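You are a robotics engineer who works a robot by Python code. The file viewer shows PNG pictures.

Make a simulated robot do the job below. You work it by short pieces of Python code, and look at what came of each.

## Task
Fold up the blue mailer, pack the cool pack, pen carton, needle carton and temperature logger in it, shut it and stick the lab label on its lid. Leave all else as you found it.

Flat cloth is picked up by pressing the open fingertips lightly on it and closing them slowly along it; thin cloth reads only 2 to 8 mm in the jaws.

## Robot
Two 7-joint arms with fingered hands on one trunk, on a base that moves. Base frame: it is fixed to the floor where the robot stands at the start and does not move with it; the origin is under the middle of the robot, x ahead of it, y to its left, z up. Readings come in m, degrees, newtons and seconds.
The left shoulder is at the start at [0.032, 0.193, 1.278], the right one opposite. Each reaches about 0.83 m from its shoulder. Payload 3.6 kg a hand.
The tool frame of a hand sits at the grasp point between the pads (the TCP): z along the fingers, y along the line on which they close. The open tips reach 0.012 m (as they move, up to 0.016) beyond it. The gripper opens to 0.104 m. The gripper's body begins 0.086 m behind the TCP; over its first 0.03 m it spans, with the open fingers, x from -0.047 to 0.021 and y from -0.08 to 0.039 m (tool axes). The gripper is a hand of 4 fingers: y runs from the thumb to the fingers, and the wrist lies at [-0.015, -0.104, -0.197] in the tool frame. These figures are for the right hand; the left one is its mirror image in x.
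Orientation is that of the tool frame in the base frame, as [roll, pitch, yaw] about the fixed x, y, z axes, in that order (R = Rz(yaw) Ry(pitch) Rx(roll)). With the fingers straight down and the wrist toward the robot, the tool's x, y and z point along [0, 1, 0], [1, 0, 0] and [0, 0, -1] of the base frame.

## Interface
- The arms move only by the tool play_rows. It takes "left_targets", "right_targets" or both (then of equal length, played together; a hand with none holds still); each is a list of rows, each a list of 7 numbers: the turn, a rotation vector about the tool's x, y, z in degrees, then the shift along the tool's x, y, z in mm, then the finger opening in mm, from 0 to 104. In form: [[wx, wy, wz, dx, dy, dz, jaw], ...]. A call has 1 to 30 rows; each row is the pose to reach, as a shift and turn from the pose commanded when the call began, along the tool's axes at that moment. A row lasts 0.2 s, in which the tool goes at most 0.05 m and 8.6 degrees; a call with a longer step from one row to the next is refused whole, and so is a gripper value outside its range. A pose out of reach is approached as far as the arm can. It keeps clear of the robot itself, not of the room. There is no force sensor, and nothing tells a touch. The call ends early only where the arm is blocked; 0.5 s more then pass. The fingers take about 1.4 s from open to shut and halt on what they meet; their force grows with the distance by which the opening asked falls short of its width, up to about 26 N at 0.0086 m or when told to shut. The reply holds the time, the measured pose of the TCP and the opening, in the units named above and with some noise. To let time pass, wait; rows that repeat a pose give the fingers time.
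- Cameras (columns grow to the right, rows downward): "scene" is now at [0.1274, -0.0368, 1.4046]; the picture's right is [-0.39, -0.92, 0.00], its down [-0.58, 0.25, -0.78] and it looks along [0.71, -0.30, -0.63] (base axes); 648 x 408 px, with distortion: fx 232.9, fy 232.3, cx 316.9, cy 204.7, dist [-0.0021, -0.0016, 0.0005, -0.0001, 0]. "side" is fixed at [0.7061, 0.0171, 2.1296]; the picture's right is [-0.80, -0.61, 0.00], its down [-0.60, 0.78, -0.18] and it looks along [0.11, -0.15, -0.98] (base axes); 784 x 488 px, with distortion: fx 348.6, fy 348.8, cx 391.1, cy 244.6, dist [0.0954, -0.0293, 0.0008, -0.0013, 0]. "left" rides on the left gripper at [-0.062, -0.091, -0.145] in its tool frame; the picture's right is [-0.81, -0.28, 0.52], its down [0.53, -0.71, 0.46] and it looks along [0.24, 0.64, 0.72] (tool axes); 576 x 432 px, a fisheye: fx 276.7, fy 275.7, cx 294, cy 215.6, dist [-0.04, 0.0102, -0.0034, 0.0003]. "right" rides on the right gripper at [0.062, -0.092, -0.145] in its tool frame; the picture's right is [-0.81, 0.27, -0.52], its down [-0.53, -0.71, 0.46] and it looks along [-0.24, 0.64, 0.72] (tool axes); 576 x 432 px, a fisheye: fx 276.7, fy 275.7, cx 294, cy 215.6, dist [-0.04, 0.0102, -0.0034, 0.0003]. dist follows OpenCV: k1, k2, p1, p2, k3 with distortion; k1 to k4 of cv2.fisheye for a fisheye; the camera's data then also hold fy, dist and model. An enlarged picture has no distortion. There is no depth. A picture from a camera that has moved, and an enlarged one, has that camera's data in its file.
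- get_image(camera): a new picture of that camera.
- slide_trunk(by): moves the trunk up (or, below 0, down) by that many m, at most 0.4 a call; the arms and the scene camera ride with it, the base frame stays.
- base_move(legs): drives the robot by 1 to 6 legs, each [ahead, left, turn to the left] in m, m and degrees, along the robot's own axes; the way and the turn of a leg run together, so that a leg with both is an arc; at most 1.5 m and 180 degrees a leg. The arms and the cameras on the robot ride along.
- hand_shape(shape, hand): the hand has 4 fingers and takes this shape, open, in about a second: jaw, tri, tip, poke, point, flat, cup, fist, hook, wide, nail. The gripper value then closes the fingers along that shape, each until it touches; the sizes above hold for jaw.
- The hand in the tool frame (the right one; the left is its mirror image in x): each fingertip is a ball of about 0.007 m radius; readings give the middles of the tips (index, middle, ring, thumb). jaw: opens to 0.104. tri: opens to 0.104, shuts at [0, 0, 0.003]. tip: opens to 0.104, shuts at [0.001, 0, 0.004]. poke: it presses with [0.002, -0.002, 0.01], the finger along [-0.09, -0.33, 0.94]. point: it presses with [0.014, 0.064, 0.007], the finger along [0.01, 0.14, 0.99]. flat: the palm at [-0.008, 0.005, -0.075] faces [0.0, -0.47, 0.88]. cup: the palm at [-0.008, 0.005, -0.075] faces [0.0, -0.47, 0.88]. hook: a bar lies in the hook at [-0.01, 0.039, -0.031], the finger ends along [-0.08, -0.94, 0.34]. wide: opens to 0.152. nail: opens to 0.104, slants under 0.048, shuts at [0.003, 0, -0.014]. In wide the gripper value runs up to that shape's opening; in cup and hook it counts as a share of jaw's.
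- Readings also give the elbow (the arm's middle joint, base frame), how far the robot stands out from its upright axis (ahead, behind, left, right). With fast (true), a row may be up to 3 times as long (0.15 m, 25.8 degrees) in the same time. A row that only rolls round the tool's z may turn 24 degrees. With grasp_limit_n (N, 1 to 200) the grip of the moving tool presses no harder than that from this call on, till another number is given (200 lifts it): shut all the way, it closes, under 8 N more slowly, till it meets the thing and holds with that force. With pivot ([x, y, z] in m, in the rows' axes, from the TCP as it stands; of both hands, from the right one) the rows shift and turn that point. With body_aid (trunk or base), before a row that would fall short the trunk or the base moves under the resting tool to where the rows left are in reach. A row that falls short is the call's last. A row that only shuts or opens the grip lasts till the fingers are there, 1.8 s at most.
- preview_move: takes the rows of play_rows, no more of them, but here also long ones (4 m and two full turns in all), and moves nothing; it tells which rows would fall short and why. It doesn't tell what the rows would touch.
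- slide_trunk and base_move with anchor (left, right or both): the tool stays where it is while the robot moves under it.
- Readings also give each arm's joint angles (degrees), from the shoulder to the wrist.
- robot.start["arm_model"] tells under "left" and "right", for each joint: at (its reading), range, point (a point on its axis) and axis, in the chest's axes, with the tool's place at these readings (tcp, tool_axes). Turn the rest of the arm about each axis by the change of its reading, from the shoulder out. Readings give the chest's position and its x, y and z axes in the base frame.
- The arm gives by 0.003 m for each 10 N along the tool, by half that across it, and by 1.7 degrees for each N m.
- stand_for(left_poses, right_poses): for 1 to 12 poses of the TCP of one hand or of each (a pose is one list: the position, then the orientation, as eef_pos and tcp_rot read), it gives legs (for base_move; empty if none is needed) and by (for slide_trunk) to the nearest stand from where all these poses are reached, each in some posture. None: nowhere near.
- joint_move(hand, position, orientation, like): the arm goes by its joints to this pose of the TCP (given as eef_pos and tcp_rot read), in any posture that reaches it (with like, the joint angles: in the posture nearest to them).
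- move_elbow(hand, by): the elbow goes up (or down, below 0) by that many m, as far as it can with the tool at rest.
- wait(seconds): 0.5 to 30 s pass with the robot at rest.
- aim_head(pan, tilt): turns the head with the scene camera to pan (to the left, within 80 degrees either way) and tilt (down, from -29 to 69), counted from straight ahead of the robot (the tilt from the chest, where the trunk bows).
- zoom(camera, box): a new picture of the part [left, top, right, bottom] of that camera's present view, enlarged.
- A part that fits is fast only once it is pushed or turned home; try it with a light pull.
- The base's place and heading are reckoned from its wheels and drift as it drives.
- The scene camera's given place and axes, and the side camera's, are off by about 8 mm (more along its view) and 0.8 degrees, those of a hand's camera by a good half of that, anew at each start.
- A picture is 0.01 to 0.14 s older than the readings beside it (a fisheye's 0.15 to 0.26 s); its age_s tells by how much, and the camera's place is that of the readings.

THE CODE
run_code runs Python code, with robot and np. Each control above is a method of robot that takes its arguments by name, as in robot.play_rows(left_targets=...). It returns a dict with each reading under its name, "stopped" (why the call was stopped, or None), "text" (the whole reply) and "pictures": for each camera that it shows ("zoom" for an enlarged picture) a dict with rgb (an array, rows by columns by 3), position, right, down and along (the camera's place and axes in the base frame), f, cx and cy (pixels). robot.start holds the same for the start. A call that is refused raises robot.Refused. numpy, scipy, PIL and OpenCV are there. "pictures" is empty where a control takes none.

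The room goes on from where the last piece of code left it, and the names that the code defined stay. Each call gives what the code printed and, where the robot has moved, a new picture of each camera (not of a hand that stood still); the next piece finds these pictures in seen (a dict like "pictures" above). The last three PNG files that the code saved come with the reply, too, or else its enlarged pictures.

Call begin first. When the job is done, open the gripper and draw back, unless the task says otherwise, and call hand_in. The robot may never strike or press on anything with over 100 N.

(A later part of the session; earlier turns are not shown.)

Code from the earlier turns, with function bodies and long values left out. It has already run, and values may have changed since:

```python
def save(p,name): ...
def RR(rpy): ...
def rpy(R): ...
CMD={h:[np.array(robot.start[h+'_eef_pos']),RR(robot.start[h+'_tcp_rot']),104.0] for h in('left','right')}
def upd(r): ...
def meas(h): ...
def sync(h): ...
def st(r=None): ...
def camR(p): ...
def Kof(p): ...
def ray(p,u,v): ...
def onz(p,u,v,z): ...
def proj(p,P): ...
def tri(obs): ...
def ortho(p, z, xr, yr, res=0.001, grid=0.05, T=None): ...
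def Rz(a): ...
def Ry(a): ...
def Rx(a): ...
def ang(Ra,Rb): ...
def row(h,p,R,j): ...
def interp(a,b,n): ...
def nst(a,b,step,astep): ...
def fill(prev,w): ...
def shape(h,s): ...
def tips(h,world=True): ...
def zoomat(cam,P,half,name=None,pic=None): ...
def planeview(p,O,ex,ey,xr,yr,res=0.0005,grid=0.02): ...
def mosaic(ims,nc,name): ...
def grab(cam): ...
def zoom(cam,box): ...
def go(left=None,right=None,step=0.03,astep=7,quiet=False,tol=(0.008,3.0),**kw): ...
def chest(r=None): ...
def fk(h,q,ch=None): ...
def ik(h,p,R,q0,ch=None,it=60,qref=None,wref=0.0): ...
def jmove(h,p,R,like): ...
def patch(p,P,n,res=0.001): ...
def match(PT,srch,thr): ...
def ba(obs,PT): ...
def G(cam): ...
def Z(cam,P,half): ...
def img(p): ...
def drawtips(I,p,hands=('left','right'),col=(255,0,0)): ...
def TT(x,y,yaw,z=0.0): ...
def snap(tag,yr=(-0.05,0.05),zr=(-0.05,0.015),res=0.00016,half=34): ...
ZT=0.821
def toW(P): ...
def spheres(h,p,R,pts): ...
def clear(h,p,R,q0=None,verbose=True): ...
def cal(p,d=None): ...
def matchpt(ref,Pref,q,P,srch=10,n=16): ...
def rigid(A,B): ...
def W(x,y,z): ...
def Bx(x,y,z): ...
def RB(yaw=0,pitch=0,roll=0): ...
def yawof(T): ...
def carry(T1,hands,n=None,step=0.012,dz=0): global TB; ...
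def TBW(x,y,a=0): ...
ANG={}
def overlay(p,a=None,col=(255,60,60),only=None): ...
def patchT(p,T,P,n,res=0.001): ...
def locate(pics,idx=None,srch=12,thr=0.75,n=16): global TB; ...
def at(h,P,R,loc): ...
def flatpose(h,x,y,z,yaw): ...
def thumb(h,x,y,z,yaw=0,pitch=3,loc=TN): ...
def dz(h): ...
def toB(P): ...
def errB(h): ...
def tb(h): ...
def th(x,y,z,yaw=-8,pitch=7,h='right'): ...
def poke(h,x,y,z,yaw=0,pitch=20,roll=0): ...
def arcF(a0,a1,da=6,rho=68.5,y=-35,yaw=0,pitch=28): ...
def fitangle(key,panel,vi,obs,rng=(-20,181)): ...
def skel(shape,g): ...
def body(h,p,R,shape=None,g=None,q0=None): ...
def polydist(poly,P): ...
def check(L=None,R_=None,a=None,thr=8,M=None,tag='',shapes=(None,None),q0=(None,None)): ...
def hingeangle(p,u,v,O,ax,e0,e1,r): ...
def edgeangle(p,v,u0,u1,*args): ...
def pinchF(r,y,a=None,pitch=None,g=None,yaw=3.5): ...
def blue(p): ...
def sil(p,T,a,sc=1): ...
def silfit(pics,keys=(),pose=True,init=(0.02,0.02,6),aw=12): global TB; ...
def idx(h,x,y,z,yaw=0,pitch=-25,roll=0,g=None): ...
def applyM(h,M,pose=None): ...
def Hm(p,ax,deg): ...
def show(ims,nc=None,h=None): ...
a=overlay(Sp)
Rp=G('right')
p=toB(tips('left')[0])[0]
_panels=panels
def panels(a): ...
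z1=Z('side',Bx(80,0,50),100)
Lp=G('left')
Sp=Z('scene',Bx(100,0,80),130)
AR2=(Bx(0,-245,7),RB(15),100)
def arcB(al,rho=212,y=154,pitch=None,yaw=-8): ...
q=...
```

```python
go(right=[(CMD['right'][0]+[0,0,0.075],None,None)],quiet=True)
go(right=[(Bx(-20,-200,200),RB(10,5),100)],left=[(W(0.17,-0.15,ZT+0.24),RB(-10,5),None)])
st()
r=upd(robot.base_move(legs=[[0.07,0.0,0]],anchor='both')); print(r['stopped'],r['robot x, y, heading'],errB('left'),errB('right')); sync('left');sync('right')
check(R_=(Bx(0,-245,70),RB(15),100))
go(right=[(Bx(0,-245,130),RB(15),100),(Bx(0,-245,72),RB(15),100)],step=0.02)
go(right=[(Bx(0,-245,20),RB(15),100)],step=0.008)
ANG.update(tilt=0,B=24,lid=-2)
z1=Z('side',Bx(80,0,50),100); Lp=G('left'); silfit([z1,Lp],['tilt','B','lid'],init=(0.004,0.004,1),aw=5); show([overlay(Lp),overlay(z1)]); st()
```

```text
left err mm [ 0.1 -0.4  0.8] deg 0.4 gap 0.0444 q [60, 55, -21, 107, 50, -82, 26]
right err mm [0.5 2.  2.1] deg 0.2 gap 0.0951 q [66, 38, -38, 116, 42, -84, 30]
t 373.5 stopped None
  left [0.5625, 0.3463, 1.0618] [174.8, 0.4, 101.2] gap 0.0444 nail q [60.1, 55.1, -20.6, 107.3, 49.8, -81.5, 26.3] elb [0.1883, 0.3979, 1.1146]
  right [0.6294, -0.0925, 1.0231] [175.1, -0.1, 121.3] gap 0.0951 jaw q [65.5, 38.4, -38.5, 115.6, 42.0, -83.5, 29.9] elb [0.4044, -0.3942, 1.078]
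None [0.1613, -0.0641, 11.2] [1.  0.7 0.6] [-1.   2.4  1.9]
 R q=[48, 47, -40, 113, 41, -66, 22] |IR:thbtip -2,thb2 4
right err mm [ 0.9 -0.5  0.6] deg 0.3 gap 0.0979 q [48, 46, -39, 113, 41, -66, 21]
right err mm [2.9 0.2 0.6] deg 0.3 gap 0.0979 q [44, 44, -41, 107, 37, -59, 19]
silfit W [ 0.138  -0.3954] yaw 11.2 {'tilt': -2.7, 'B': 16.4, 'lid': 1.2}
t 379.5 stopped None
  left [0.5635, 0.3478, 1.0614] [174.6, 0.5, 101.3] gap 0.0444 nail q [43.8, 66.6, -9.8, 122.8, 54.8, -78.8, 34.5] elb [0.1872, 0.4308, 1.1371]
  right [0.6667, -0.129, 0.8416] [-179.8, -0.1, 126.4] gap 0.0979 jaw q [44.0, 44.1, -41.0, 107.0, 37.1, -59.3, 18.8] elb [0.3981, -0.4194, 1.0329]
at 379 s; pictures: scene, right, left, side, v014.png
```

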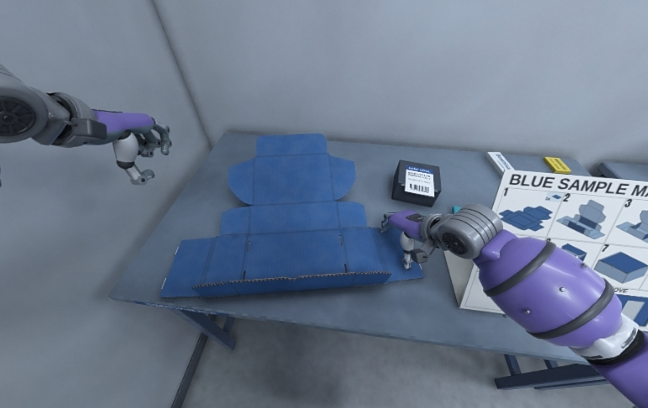

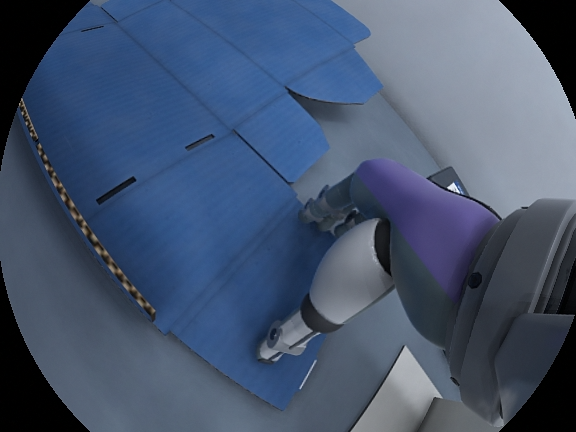

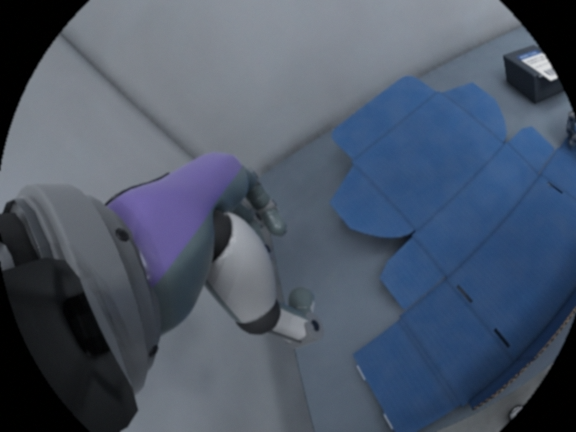

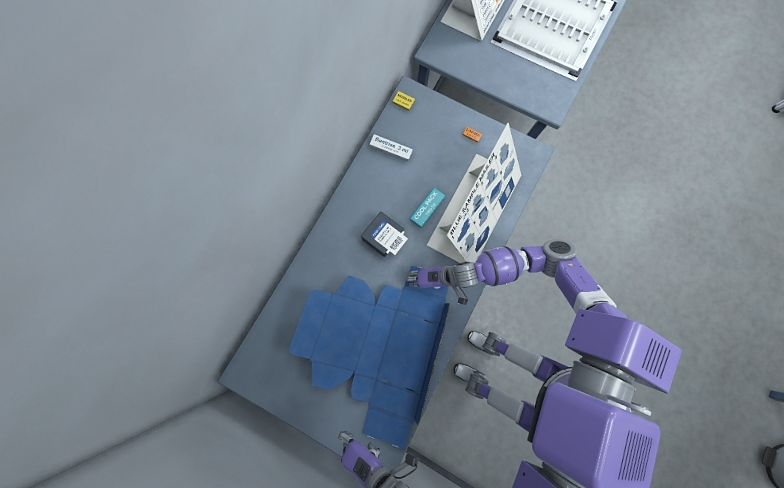

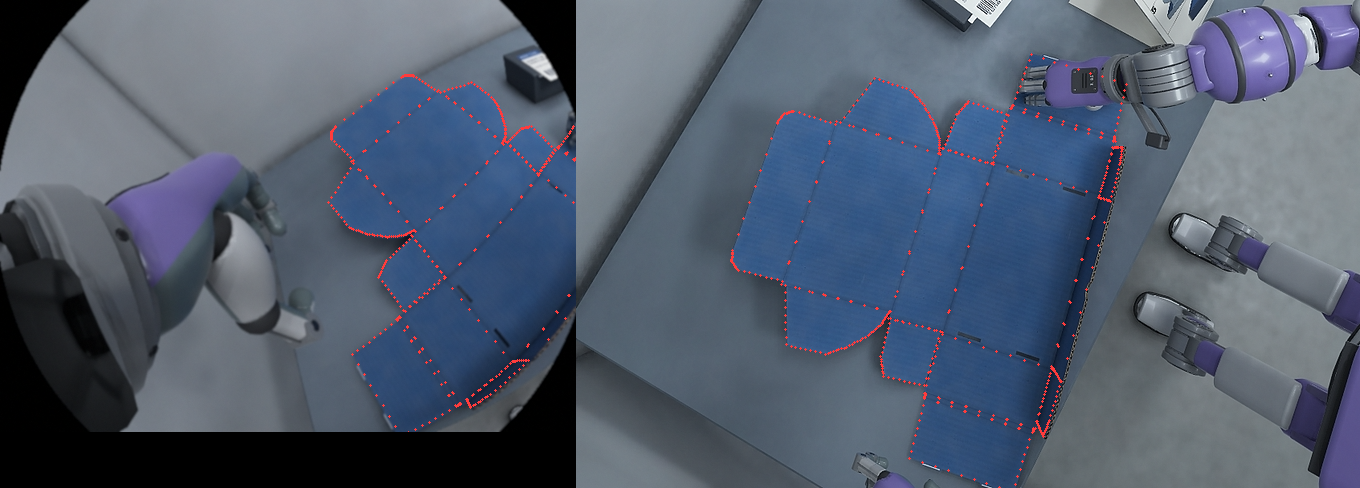

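```python
go(right=[(Bx(0,-245,7),RB(15),100)],step=0.004,tol=(0.014,4)); upd(robot.wait(seconds=0.5))
ANG.update(tilt=0,B=20,lid=-2)
z1=Z('side',Bx(80,0,50),100); Lp=G('left'); Sp=Z('scene',Bx(100,0,50),130); silfit([z1,Lp,Sp,G('right')],['B','lid','F'],init=(0.004,0.004,1),aw=4); show([overlay(Lp),overlay(Sp)])
pn=panels(ANG)[0]; print(pn['DL'][[5,6]]); e=(pn['DL'][5]*0.54+pn['DL'][6]*0.46); al0=np.degrees(np.arctan2(e[2],e[0]-82)); print(e,al0)
q=(None,None)
q=check(arcB(al0-3.5,238,pitch=-15),thr=3,q0=q); q=check(arcB(al0-3.5,213,pitch=-15),thr=3,q0=q)
for al in(50,80,100,120,140):
    q=check(arcB(al),None,dict(ANG,B=al-8,lid=15,DL=8),tag=al,thr=2,q0=q)
```

```text
right err mm [2.6 0.3 5.4] deg 1.0 gap 0.0979 q [42, 44, -41, 108, 34, -58, 20]
silfit W [ 0.1378 -0.3966] yaw 11.2 {'B': 23.6, 'lid': 0.1, 'F': 84.3}
[[273.8781 188.      86.8428]
 [297.6754 114.      97.3161]]
[284.8248 153.96    91.6605] 24.319134844766275
 L q=[91, 15, -40, 19, 43, -63, -2]
 L q=[81, 23, -40, 42, 42, -70, 8] |DL:mid1 -1
50 L q=[63, 43, -34, 95, 37, -74, 30] |DL:mid1 0
80 L q=[45, 57, -26, 128, 28, -74, 48]
100 L q=[33, 65, -22, 142, 25, -76, 59] IKFAIL 0.012
120 L q=[11, 78, -16, 142, 14, -74, 74] IKFAIL 0.148
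140 L q=[-7, 85, -18, 142, -3, -73, 87] IKFAIL 0.205 |LWALL upper 38
at 381 s; pictures: scene, right, side, v015.png
```

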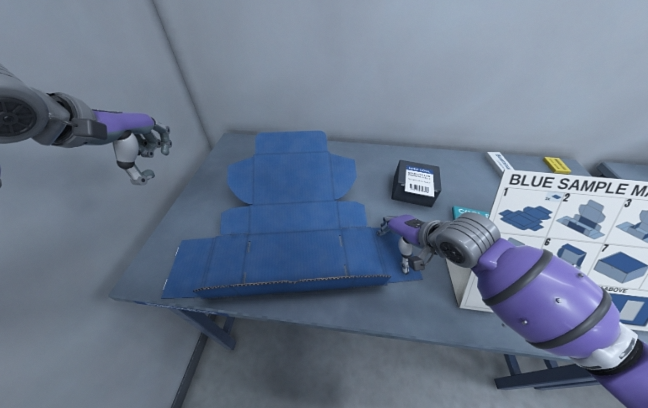

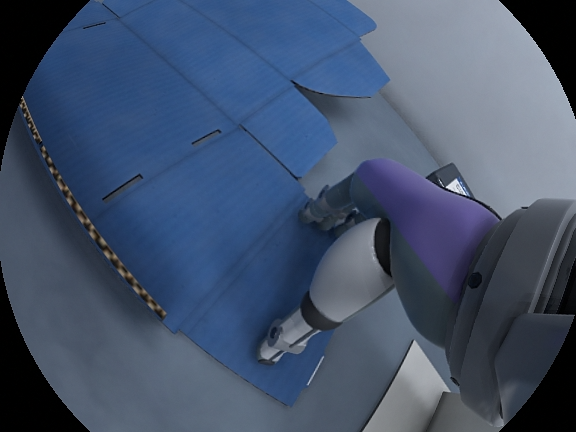

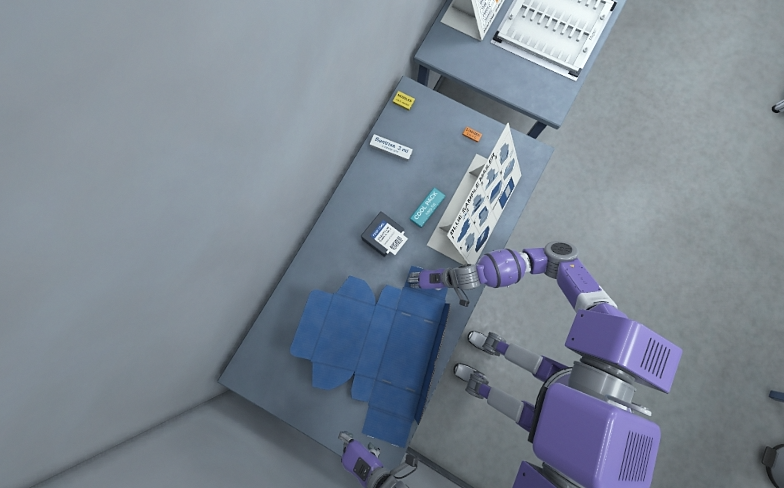

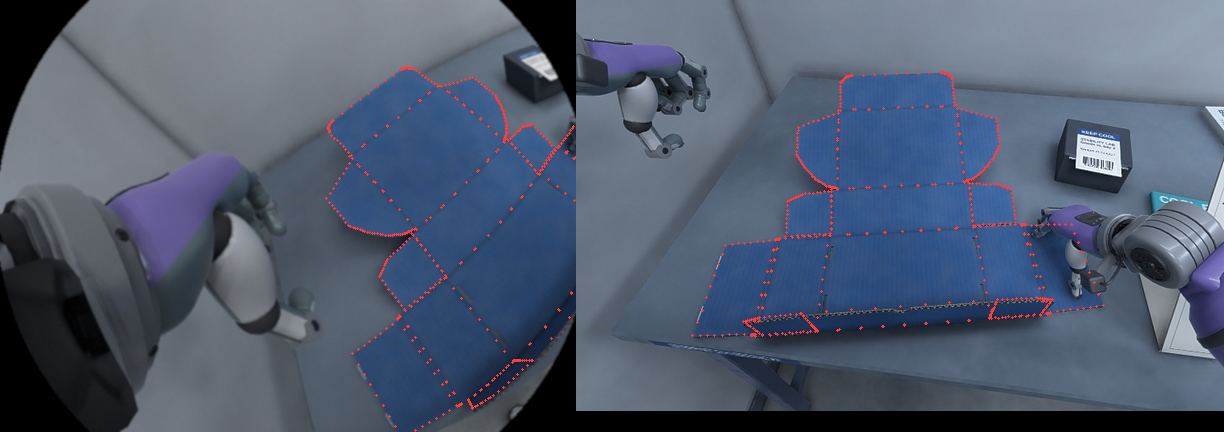

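```python
pre=arcB(al0-3.5,236,pitch=-12)
go(left=[idx('left',285,190,190,-8,-5),(pre[0]+[0,0,0.045],pre[1],None),pre],step=0.02)
go(left=[arcB(al0-3.5,214,pitch=-12)],step=0.006)
a=img(Z('left',tips('left')[0],90))
go(left=[arcB(al,212) for al in np.arange(24,56,3)]); b=img(G('right'))
go(left=[arcB(al,210) for al in np.arange(57,88,3)]); upd(robot.wait(seconds=0.5))
ANG.update(B=78,lid=15,DL=10)
z1=Z('side',Bx(80,0,50),100); Lp=G('left'); Sp=G('scene'); Rp=G('right'); silfit([z1,Sp,Rp],['B','lid'],init=(0.004,0.004,1),aw=4); show([a,b,overlay(Rp)],h=432)
```

```text
left err mm [-1.5 -0.4 -0.6] deg 0.3 gap 0.0444 q [84, 20, -36, 35, 40, -66, 4]
left err mm [-0.2  0.4  0.5] deg 0.2 gap 0.0448 q [78, 24, -36, 48, 39, -70, 9]
left err mm [-1.8 -1.3 -0. ] deg 0.3 gap 0.0446 q [59, 43, -30, 101, 34, -75, 32]
left err mm [-0.8 -0.9  0.3] deg 0.2 gap 0.0438 q [39, 57, -21, 134, 27, -76, 49]
silfit W [ 0.0907 -0.4322] yaw 24.6 {'B': 52.1, 'lid': 17.6}
at 393 s; pictures: scene, left, side, v016.png
```

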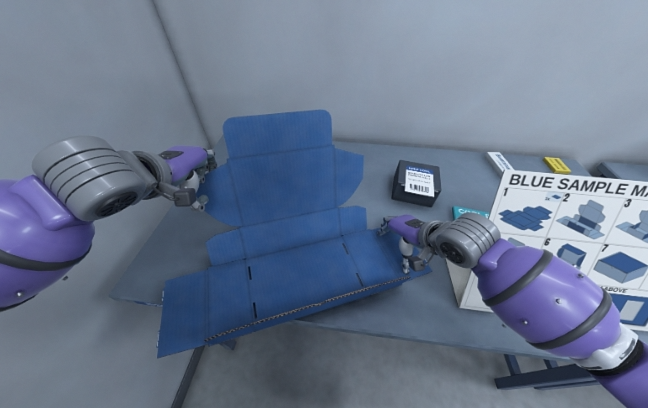

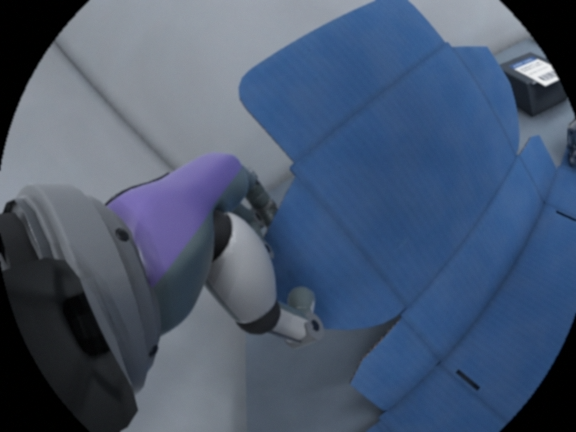

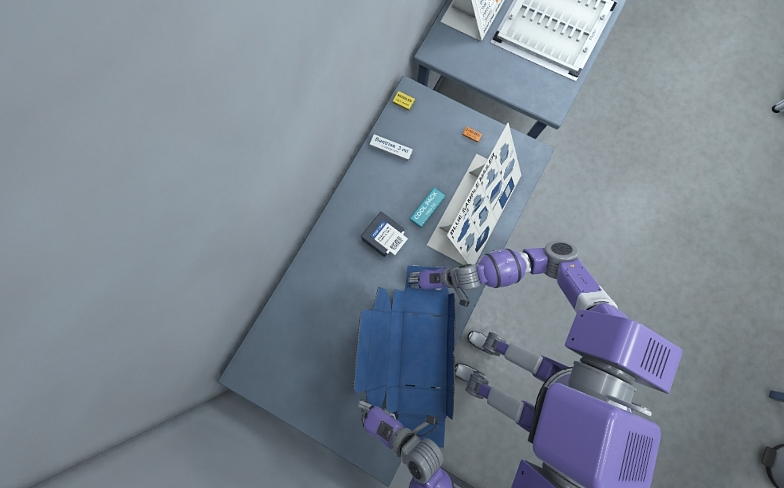

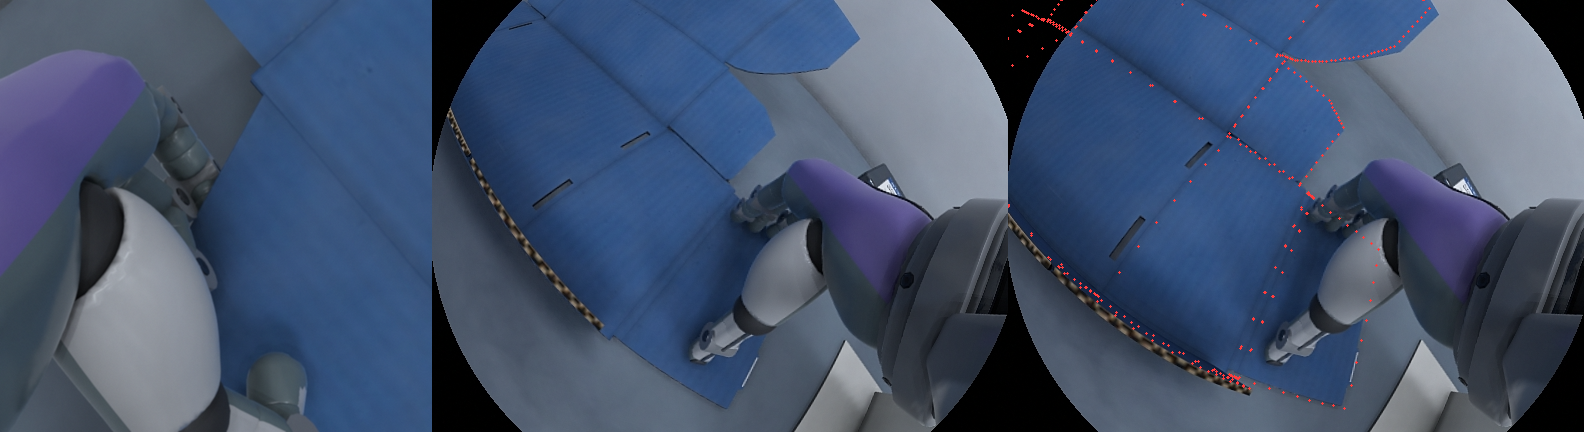

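```python
_pan2=panels
def panels(a):
    P,T=_pan2(a); t=a.get('roll',0)
    if t:
        M=Hm((0,-199 if t>0 else 199,0),(1,0,0),t); P={k:v@M[:3,:3].T+M[:3,3] for k,v in P.items()}; T={k:M@v for k,v in T.items()}
    return P,T
ANG.update(roll=4); silfit([z1,Sp,Lp],['B','lid','roll'],init=(0.01,0.01,2),aw=4)
p=toB(tips('left')[0])[0]; print(p, toB(tips('right')))
show([overlay(z1),overlay(Sp),overlay(Lp)],h=400)
```

```text
silfit W [ 0.0904 -0.4284] yaw 24.7 {'B': 51.9, 'lid': 18.4, 'roll': 3.2}
[181.1371 137.194  212.4099] [[  56.086  -222.9572    9.9191]
 [  59.19   -239.4762    9.1317]
 [  60.1972 -256.6378   13.8033]
 [ -57.0991 -231.8846    8.6635]]
at 393 s; pictures: v017.png
```

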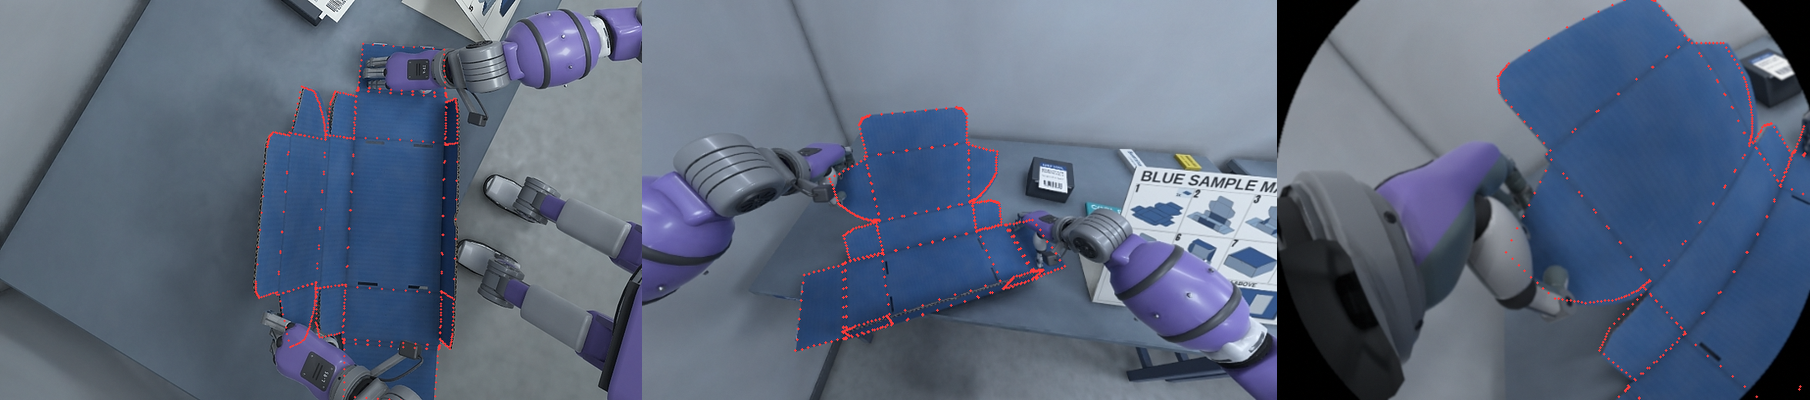

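```python
def arcB(al,rho=212,y=152,pitch=None,yaw=-15):
    pitch=np.interp(al,[10,25,45,70,110,140],[-25,-12,0,15,15,10]) if pitch is None else pitch
    a=np.radians(al); return idx('left',82+rho*np.cos(a),y,1.5+rho*np.sin(a),yaw,pitch)
go(left=[arcB(60,228,141),arcB(55,222,146),arcB(50,216,150),arcB(45,214),arcB(40,213),arcB(35,213),arcB(30,213)],step=0.012)
ANG.update(roll=0,B=28,lid=3,DL=3)
z1=Z('side',Bx(80,0,50),100); Sp=G('scene'); Lp=G('left'); silfit([z1,Sp,Lp],['B','lid'],init=(0.004,0.004,1),aw=4); print(toB(tips('left')[0]))
AR1=(Bx(-2,55,3),RB(40),90); check(R_=AR1,thr=3); check(R_=(Bx(-2,55,120),RB(40),90),thr=3)
q=(None,None)
for al in(60,80,100,110):
    q=check(arcB(al),AR1,dict(ANG,B=al-9,lid=17,DL=10),tag=al,thr=8,q0=q)
```

```text
left err mm [-2.2 -0.2  1.2] deg 0.3 gap 0.0445 q [56, 44, -30, 96, 38, -83, 33]
silfit W [ 0.0879 -0.4298] yaw 25.7 {'B': 28.3, 'lid': 4.6}
[[269.8001 148.7366 110.6388]]
 R q=[49, 18, -64, 107, 31, -66, 5] |base:ringtip -7,mid2 -7,thbtip -6 |table:midtip -8
 R q=[59, 16, -59, 120, 39, -83, 13]
60 L q=[40, 55, -23, 131, 26, -84, 53] |DL:mid1 -1,idxtip 5,mid2 6; R q=[49, 18, -64, 107, 31, -66, 5] |base:ringtip -7,mid2 -7,thbtip -6 |table:midtip -8
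80 L q=[31, 59, -22, 142, 17, -90, 63] IKFAIL 0.069 |DL:mid1 2,idxtip 5,mid2 7; R q=[49, 18, -64, 107, 31, -66, 5] |base:ringtip -7,mid2 -7,thbtip -6 |table:midtip -8
100 L q=[18, 65, -23, 142, 8, -99, 72] IKFAIL 0.242 |DL:idxtip 5,mid1 7,idx2 8; R q=[49, 18, -64, 107, 31, -66, 5] |base:ringtip -7,mid2 -7,thbtip -6 |table:midtip -8
110 L q=[8, 71, -26, 142, -3, -103, 78] IKFAIL 0.336 |DL:idxtip 5,idx2 8; R q=[49, 18, -64, 107, 31, -66, 5] |base:ringtip -7,mid2 -7,thbtip -6 |B:ring1 5,ring0 7,ring2 8 |lid:palm 4 |table:midtip -8
at 396 s; pictures: scene, left, side, 638_zoom.png
```

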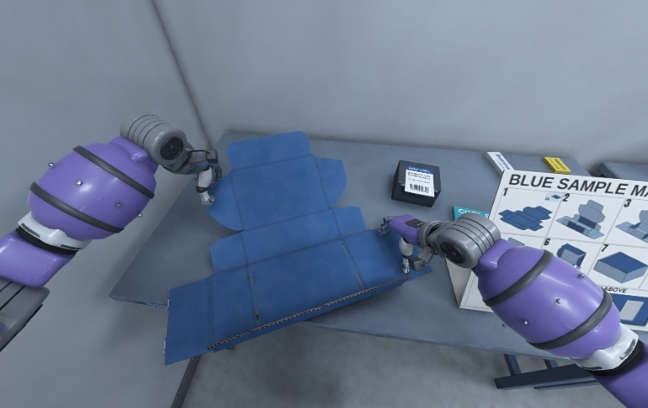

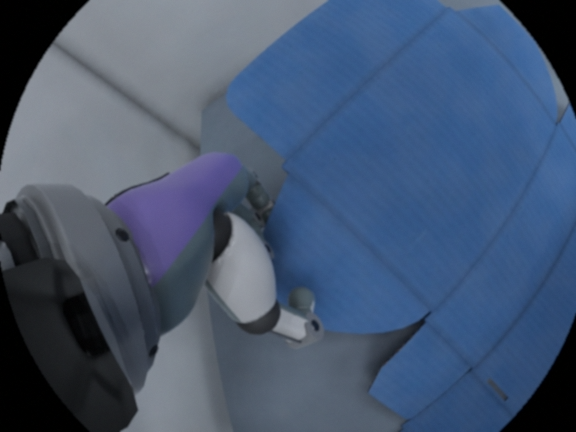

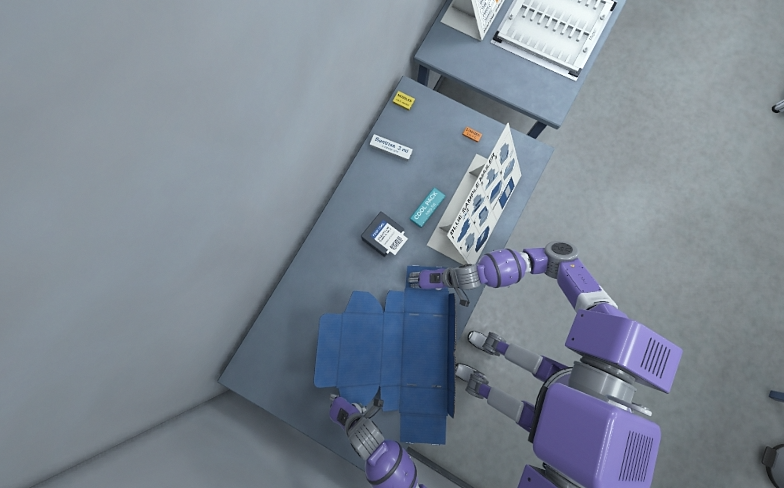

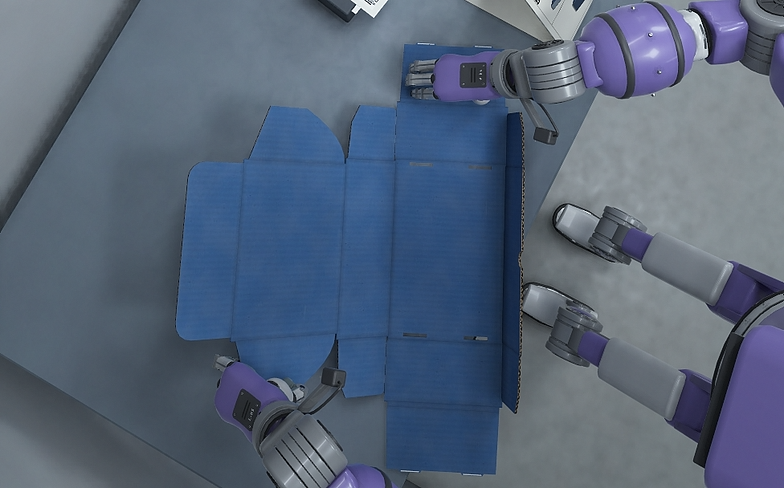

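```python
p,R=meas('right')
go(right=[(p+[0,0,0.04],None,None),(Bx(-10,-235,130),None,None),(Bx(-5,-100,135),RB(25),90),(Bx(-2,50,125),RB(40),90),(Bx(-2,50,30),None,None)],tol=(0.01,4))
r=upd(robot.base_move(legs=[[-0.11,0.0,0]],anchor='both')); print(r['stopped'],r['robot x, y, heading'],errB('left'),errB('right')); sync('left');sync('right')
z1=Z('side',Bx(80,0,50),100); Sp=G('scene'); Lp=G('left'); silfit([z1,Sp,Lp],['B','lid'],init=(0.004,0.004,1),aw=4); print(toB(tips('left')[0]))
AR1=(Bx(-2,50,3),RB(40),90)
go(right=[AR1],step=0.005,tol=(0.016,4))
q=(None,None)
for al in(60,80,100,110):
    q=check(arcB(al),None,dict(ANG,B=al-9,lid=17,DL=10),tag=al,thr=2,q0=q)
```

```text
right err mm [ 1.3 -1.2 -0.2] deg 0.2 gap 0.0916 q [53, 20, -64, 111, 34, -69, 8]
None [0.0538, -0.0861, 11.5] [ 1.4 -0.6  0.2] [ 4.2 -1.5 -0.2]
silfit W [ 0.088 -0.429] yaw 25.5 {'B': 29.0, 'lid': 4.1}
[[271.671  147.816  107.4592]]
right err mm [-0.3  1.7  9.6] deg 1.0 gap 0.0896 q [62, 14, -62, 86, 46, -58, -7]
60 L q=[57, 43, -30, 107, 26, -79, 41] |DL:mid1 -1
80 L q=[49, 47, -28, 126, 19, -85, 51]
100 L q=[43, 48, -30, 141, 14, -94, 57]
110 L q=[39, 48, -33, 142, 9, -97, 60] IKFAIL 0.046
at 405 s; pictures: scene, right, side, 645_zoom.png
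```

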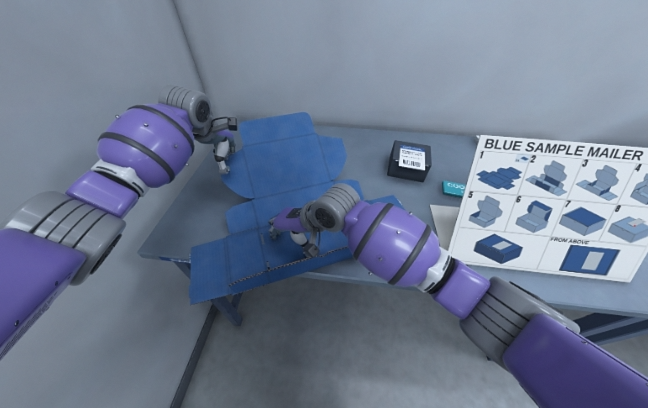

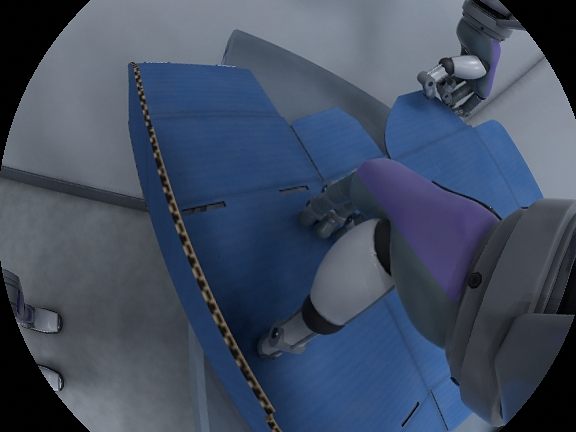

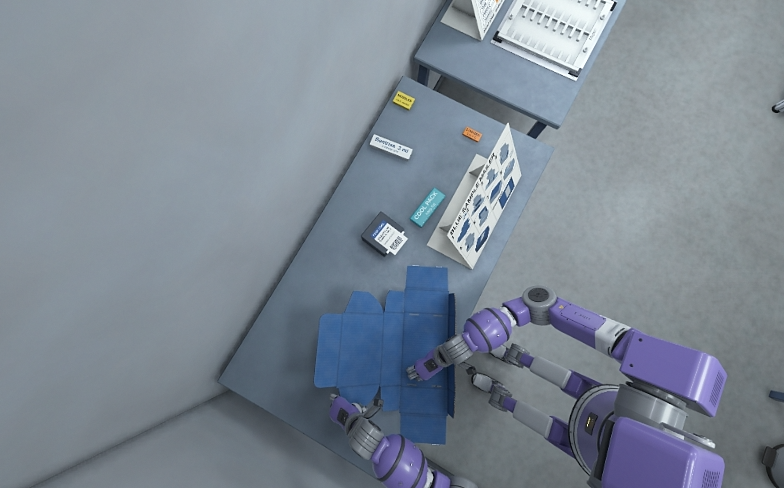

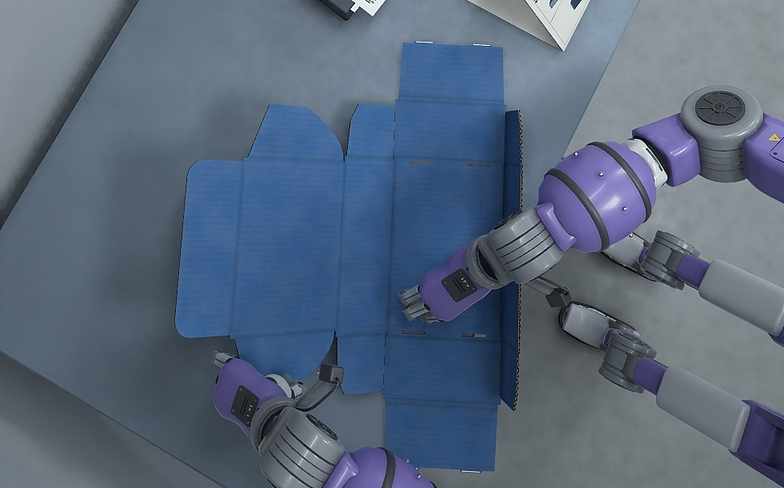

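```python
def arcB(al,rho=211,y=150,pitch=None,yaw=-15):
    pitch=np.interp(al,[10,25,45,70,100,140],[-25,-12,0,12,8,0]) if pitch is None else pitch
    a=np.radians(al); return idx('left',82+rho*np.cos(a),y,1.5+rho*np.sin(a),yaw,pitch)
go(left=[arcB(al,np.interp(al,[30,50],[214,210])) for al in np.arange(32,81,3)])
ANG.update(B=71,lid=17,DL=10); z1=Z('side',Bx(80,0,50),100); silfit([z1,G('scene'),G('left')],['B','lid'],init=(0.004,0.004,1),aw=4); print(toB(tips('left')[0]))
check(arcB(108),a=dict(ANG,B=99),thr=5); check(R_=tuple(CMD['right']),a=dict(ANG,B=99),thr=15)
go(left=[arcB(al,209) for al in np.arange(83,108,3)]); upd(robot.wait(seconds=1))
ANG.update(B=97); z1=Z('side',Bx(80,0,50),100); Sp=G('scene'); silfit([z1,Sp,G('left')],['B','lid'],init=(0.004,0.004,1),aw=4); print(toB(tips('left')[0]))
show([overlay(z1),overlay(Sp)])
```

```text
left err mm [-0.3 -0.8  1.4] deg 0.2 gap 0.042 q [51, 45, -28, 124, 23, -89, 49]
silfit W [ 0.088  -0.4287] yaw 25.9 {'B': 71.9, 'lid': 16.9}
[[116.3159 149.8299 209.6502]]
 L q=[46, 45, -30, 142, 22, -104, 58] IKFAIL 0.002 |DL:idxtip 4
 R q=[62, 13, -62, 84, 46, -58, -8] |base:ringtip -7,mid2 -7,thbtip -6 |B:ring1 6,ring2 8,ring0 9 |lid:palm 7,ring0 11 |table:midtip -8
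left err mm [-1.2  0.1  1.9] deg 0.5 gap 0.0441 q [46, 44, -30, 142, 22, -104, 57]
silfit W [ 0.0893 -0.429 ] yaw 25.9 {'B': 97.7, 'lid': 17.5}
[[ 17.4729 152.2269 203.2811]]
at 412 s; pictures: scene, left, side, v018.png
```

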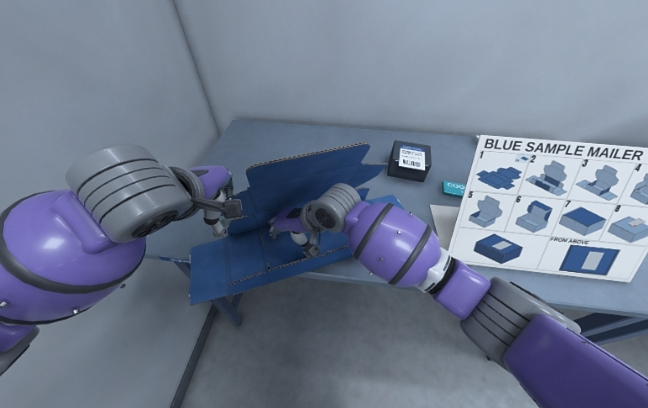

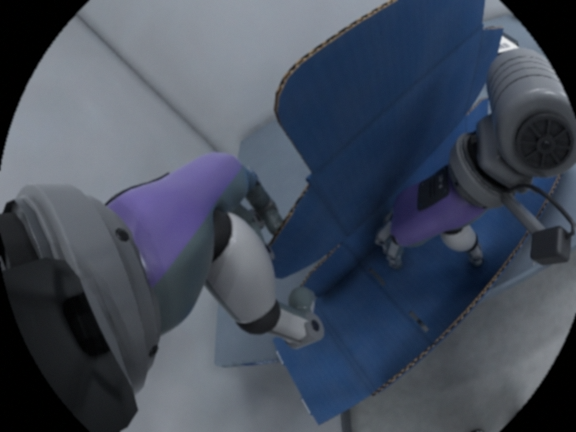

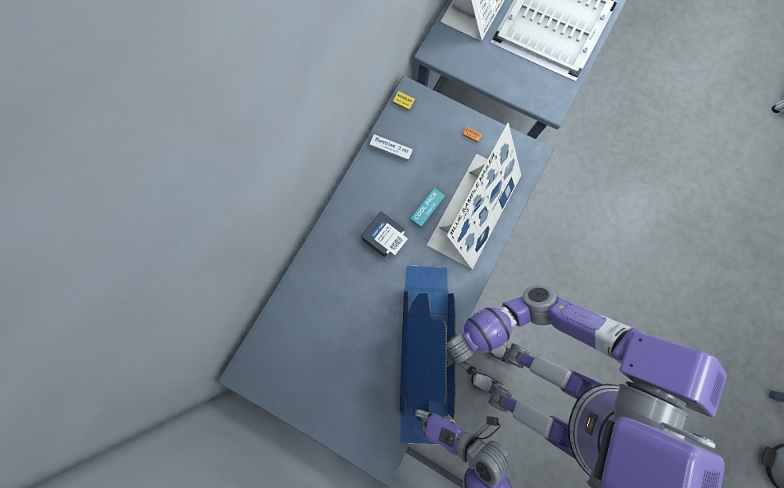

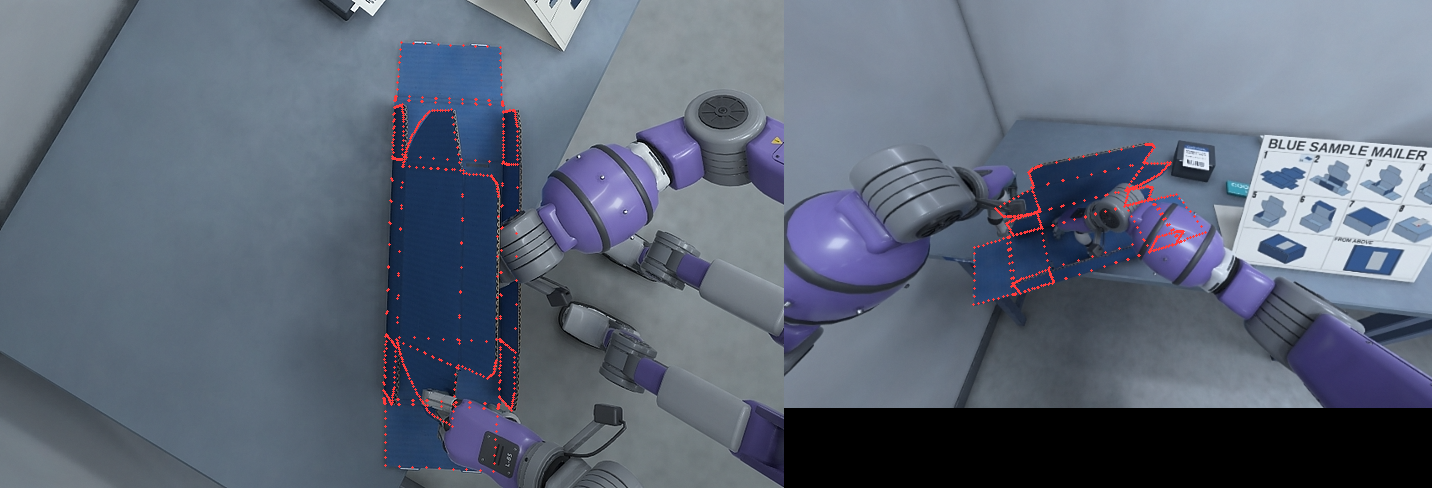

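```python
go(left=[arcB(al,211) for al in np.arange(103,50,-4)]); upd(robot.wait(seconds=0.5))
ANG.update(B=60,lid=0,DL=0); z1=Z('side',Bx(80,0,50),100); silfit([z1,G('scene'),G('left')],['B','lid'],pose=False,aw=4)
w=[arcB(51,240,160),(Bx(150,235,280),RB(-25,10),None),(W(0.16,-0.14,ZT+0.27),RB(-30,10),None)]
for x in w: check(x)
go(left=w,step=0.02)
go(right=[(Bx(-2,50,40),None,None),(Bx(-15,40,135),RB(25),None)],tol=(0.012,4))
upd(robot.wait(seconds=0.5)); z1=Z('side',Bx(80,0,50),100); Sp=G('scene'); Rp=G('right'); silfit([z1,Sp,Rp,G('left')],['B','lid','F'],init=(0.004,0.004,1),aw=4)
show([overlay(z1),overlay(Rp)])
```

```text
left err mm [0.2 1.5 4.1] deg 0.5 gap 0.0449 q [62, 39, -30, 95, 30, -80, 35]
silfit W [ 0.0893 -0.429 ] yaw 25.9 {'B': 53.0, 'lid': 2.3}
 L q=[66, 39, -29, 91, 32, -80, 32]
 L q=[59, 57, -15, 112, 51, -83, 26]
 L q=[64, 54, -19, 101, 54, -77, 15]
left err mm [-1.9 -1.   1.1] deg 0.3 gap 0.044 q [64, 53, -18, 101, 53, -78, 15]
right err mm [-2.8 -1.8  0.2] deg 0.4 gap 0.0893 q [67, 16, -55, 106, 40, -80, 18]
silfit W [ 0.0881 -0.4287] yaw 26.0 {'B': 52.5, 'lid': 2.3, 'F': 84.2}
at 421 s; pictures: scene, right, left, side, v019.png
```

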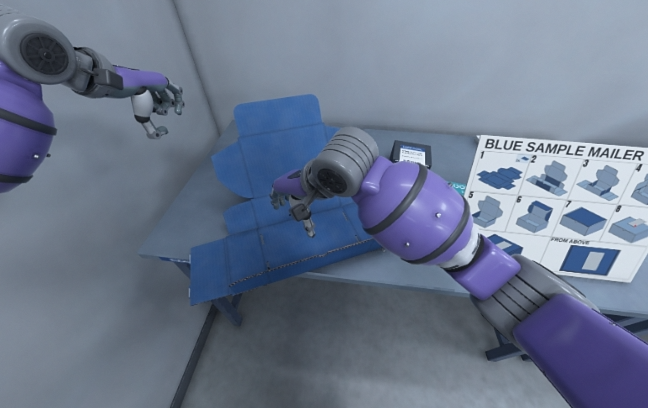

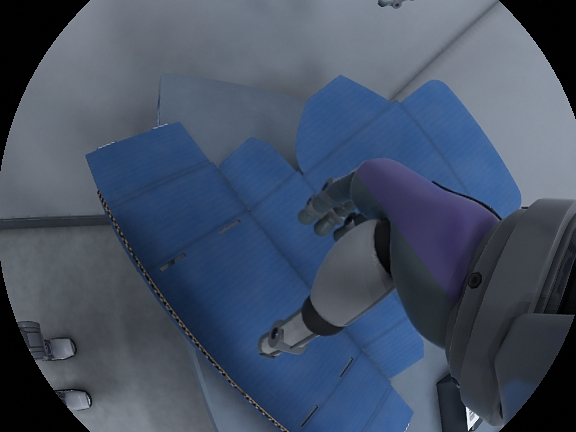

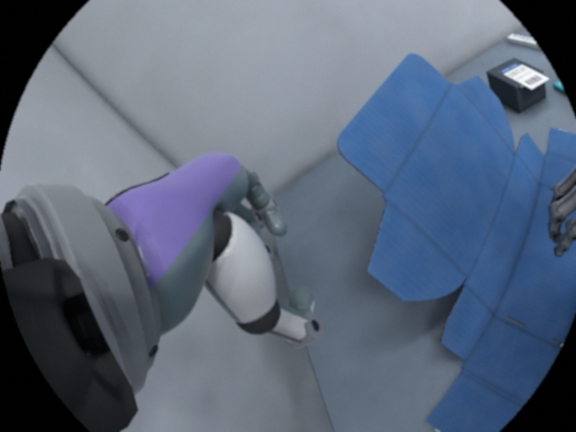

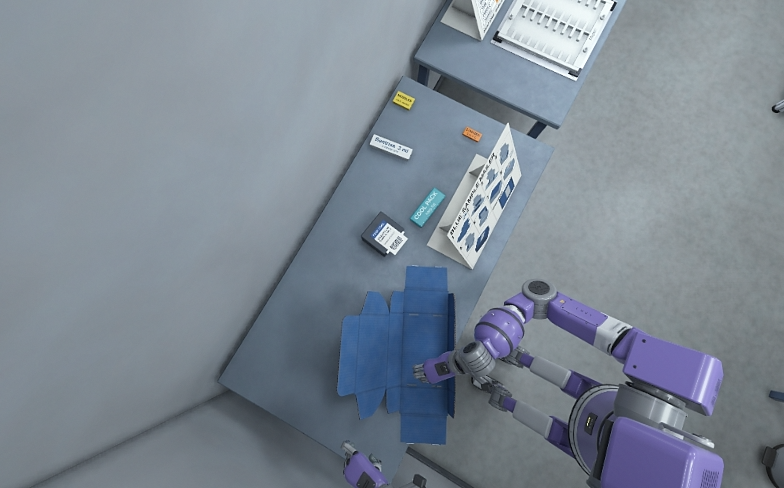

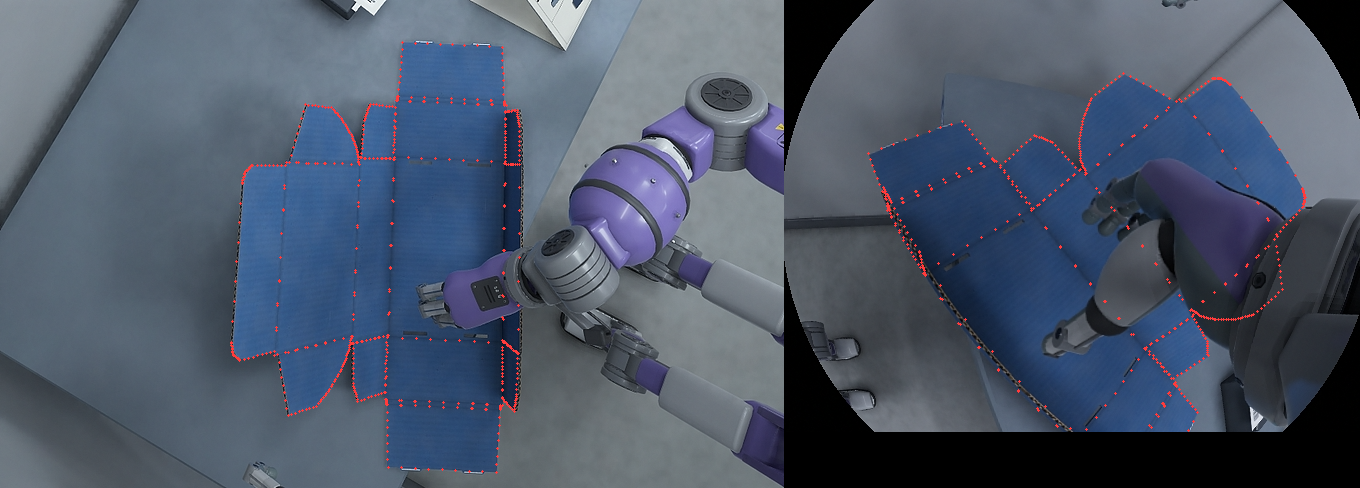

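```python
for uv in[(102,198),(160,300),(250,405)]: print(hingeangle(Rp,*uv,(-82,0,1.5),(0,1,0),(-1,0,0),(0,0,1),82)[0])
go(right=[pinchF(135,-40,pitch=5,g=40,yaw=0),pinchF(60,-40,pitch=5,yaw=0)],step=0.02)
go(right=[(None,None,0)],grasp_limit_n=22)
z1=Z('side',Bx(80,0,50),100); silfit([z1])
carry(TBW(0.12,-0.41,12),('right',))
z1=Z('side',Bx(80,0,50),100); silfit([z1])
carry(TBW(0.14,-0.395,0),('right',))
go(right=[(None,None,40)],quiet=True); go(right=[pinchF(135,-40,pitch=5,yaw=0)])
z1=Z('side',Bx(80,0,50),100); silfit([z1,G('scene'),G('left'),G('right')],['B','F'],init=(0.004,0.004,1),aw=3); show([overlay(z1)])
AR2=(Bx(0,-238,2),RB(18),100)
q=(None,None)
def arcB(al,rho=210,y=150,pitch=None,yaw=-8):
    pitch=np.interp(al,[10,25,45,70,100,150],[-25,-12,3,12,8,0]) if pitch is None else pitch
    a=np.radians(al); return idx('left',82+rho*np.cos(a),y,1.5+rho*np.sin(a),yaw,pitch)
q=check(arcB(50,236),AR2,thr=2,q0=q)
for al in(60,90,110,130,150):
    q=check(arcB(al),AR2,dict(ANG,B=al-9,lid=17,DL=10),tag=al,thr=8,q0=q)
```

```text
(82.8, 178.4)
(81.7, 82.1)
(81.0, -22.7)
right err mm [-2.9 -1.3  1.5] deg 0.1 gap 0.0407 q [47, 32, -55, 123, 15, -76, 41]
right err mm [-2.5 -0.9  1.1] deg 0.2 gap 0.0 q [47, 32, -55, 123, 15, -75, 41]
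silfit W [ 0.0831 -0.4335] yaw 25.0 {}
right err mm [-1.7 -0.4  0.2] deg 0.1 gap 0.0 q [49, 19, -56, 115, 3, -86, 50]
silfit W [ 0.112  -0.4088] yaw 14.0 {}
right err mm [-2.8 -1.3  1.9] deg 0.2 gap 0.0 q [50, 8, -56, 106, -7, -94, 59]
right err mm [-2.7 -2.6  1.1] deg 0.4 gap 0.0393 q [54, 6, -54, 116, -4, -108, 55]
silfit W [ 0.1393 -0.3948] yaw 0.5 {'B': 54.9, 'F': 92.2}
 L q=[94, 14, -35, 26, 44, -53, -10]; R q=[50, 36, -43, 94, 31, -59, 23] |SR:idx2 -3,idxtip -1 |TR:idx2 -7,idxtip -4 |IR:mid2 -8,ringtip -8,idx2 -7 |table:midtip -9
60 L q=[78, 26, -35, 63, 40, -61, 6] |DL:mid1 -2,idxtip 4,idx2 6; R q=[50, 36, -43, 94, 31, -59, 23] |SR:idx2 -3,idxtip -1 |TR:idx2 -7,idxtip -4,mid2 7 |IR:mid2 -8,ringtip -8,idx2 -7 |table:midtip -9
90 L q=[64, 41, -30, 99, 40, -72, 21] |DL:mid1 3,idxtip 4,idx2 7; R q=[50, 36, -43, 94, 31, -59, 23] |SR:idx2 -3,idxtip -1 |TR:idx2 -7,idxtip -4,mid2 7 |IR:mid2 -8,ringtip -8,idx2 -7 |table:midtip -9
110 L q=[54, 49, -26, 115, 42, -77, 28] |DL:idxtip 4,idx2 7; R q=[50, 36, -43, 94, 31, -59, 23] |SR:idx2 -3,idxtip -1 |TR:idx2 -7,idxtip -4,mid2 7 |IR:mid2 -8,ringtip -8,idx2 -7 |table:midtip -9
130 L q=[42, 55, -24, 125, 41, -75, 34] |DL:idxtip 4,idx2 7; R q=[50, 36, -43, 94, 31, -59, 23] |SR:idx2 -3,idxtip -1 |TR:idx2 -7,idxtip -4,mid2 7 |IR:mid2 -8,ringtip -8,idx2 -7 |table:midtip -9
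150 L q=[29, 59, -23, 129, 36, -70, 38] |DL:idxtip 4,idx2 6; R q=[50, 36, -43, 94, 31, -59, 23] |BR:idx1 8,idx2 8 |SR:idx2 -3,idxtip -1 |TR:idx2 -7,idxtip -4,mid2 7 |IR:mid2 -8,ringtip -8,idx2 -7 |table:midtip -9
at 432 s; pictures: scene, right, side, v020.png
```

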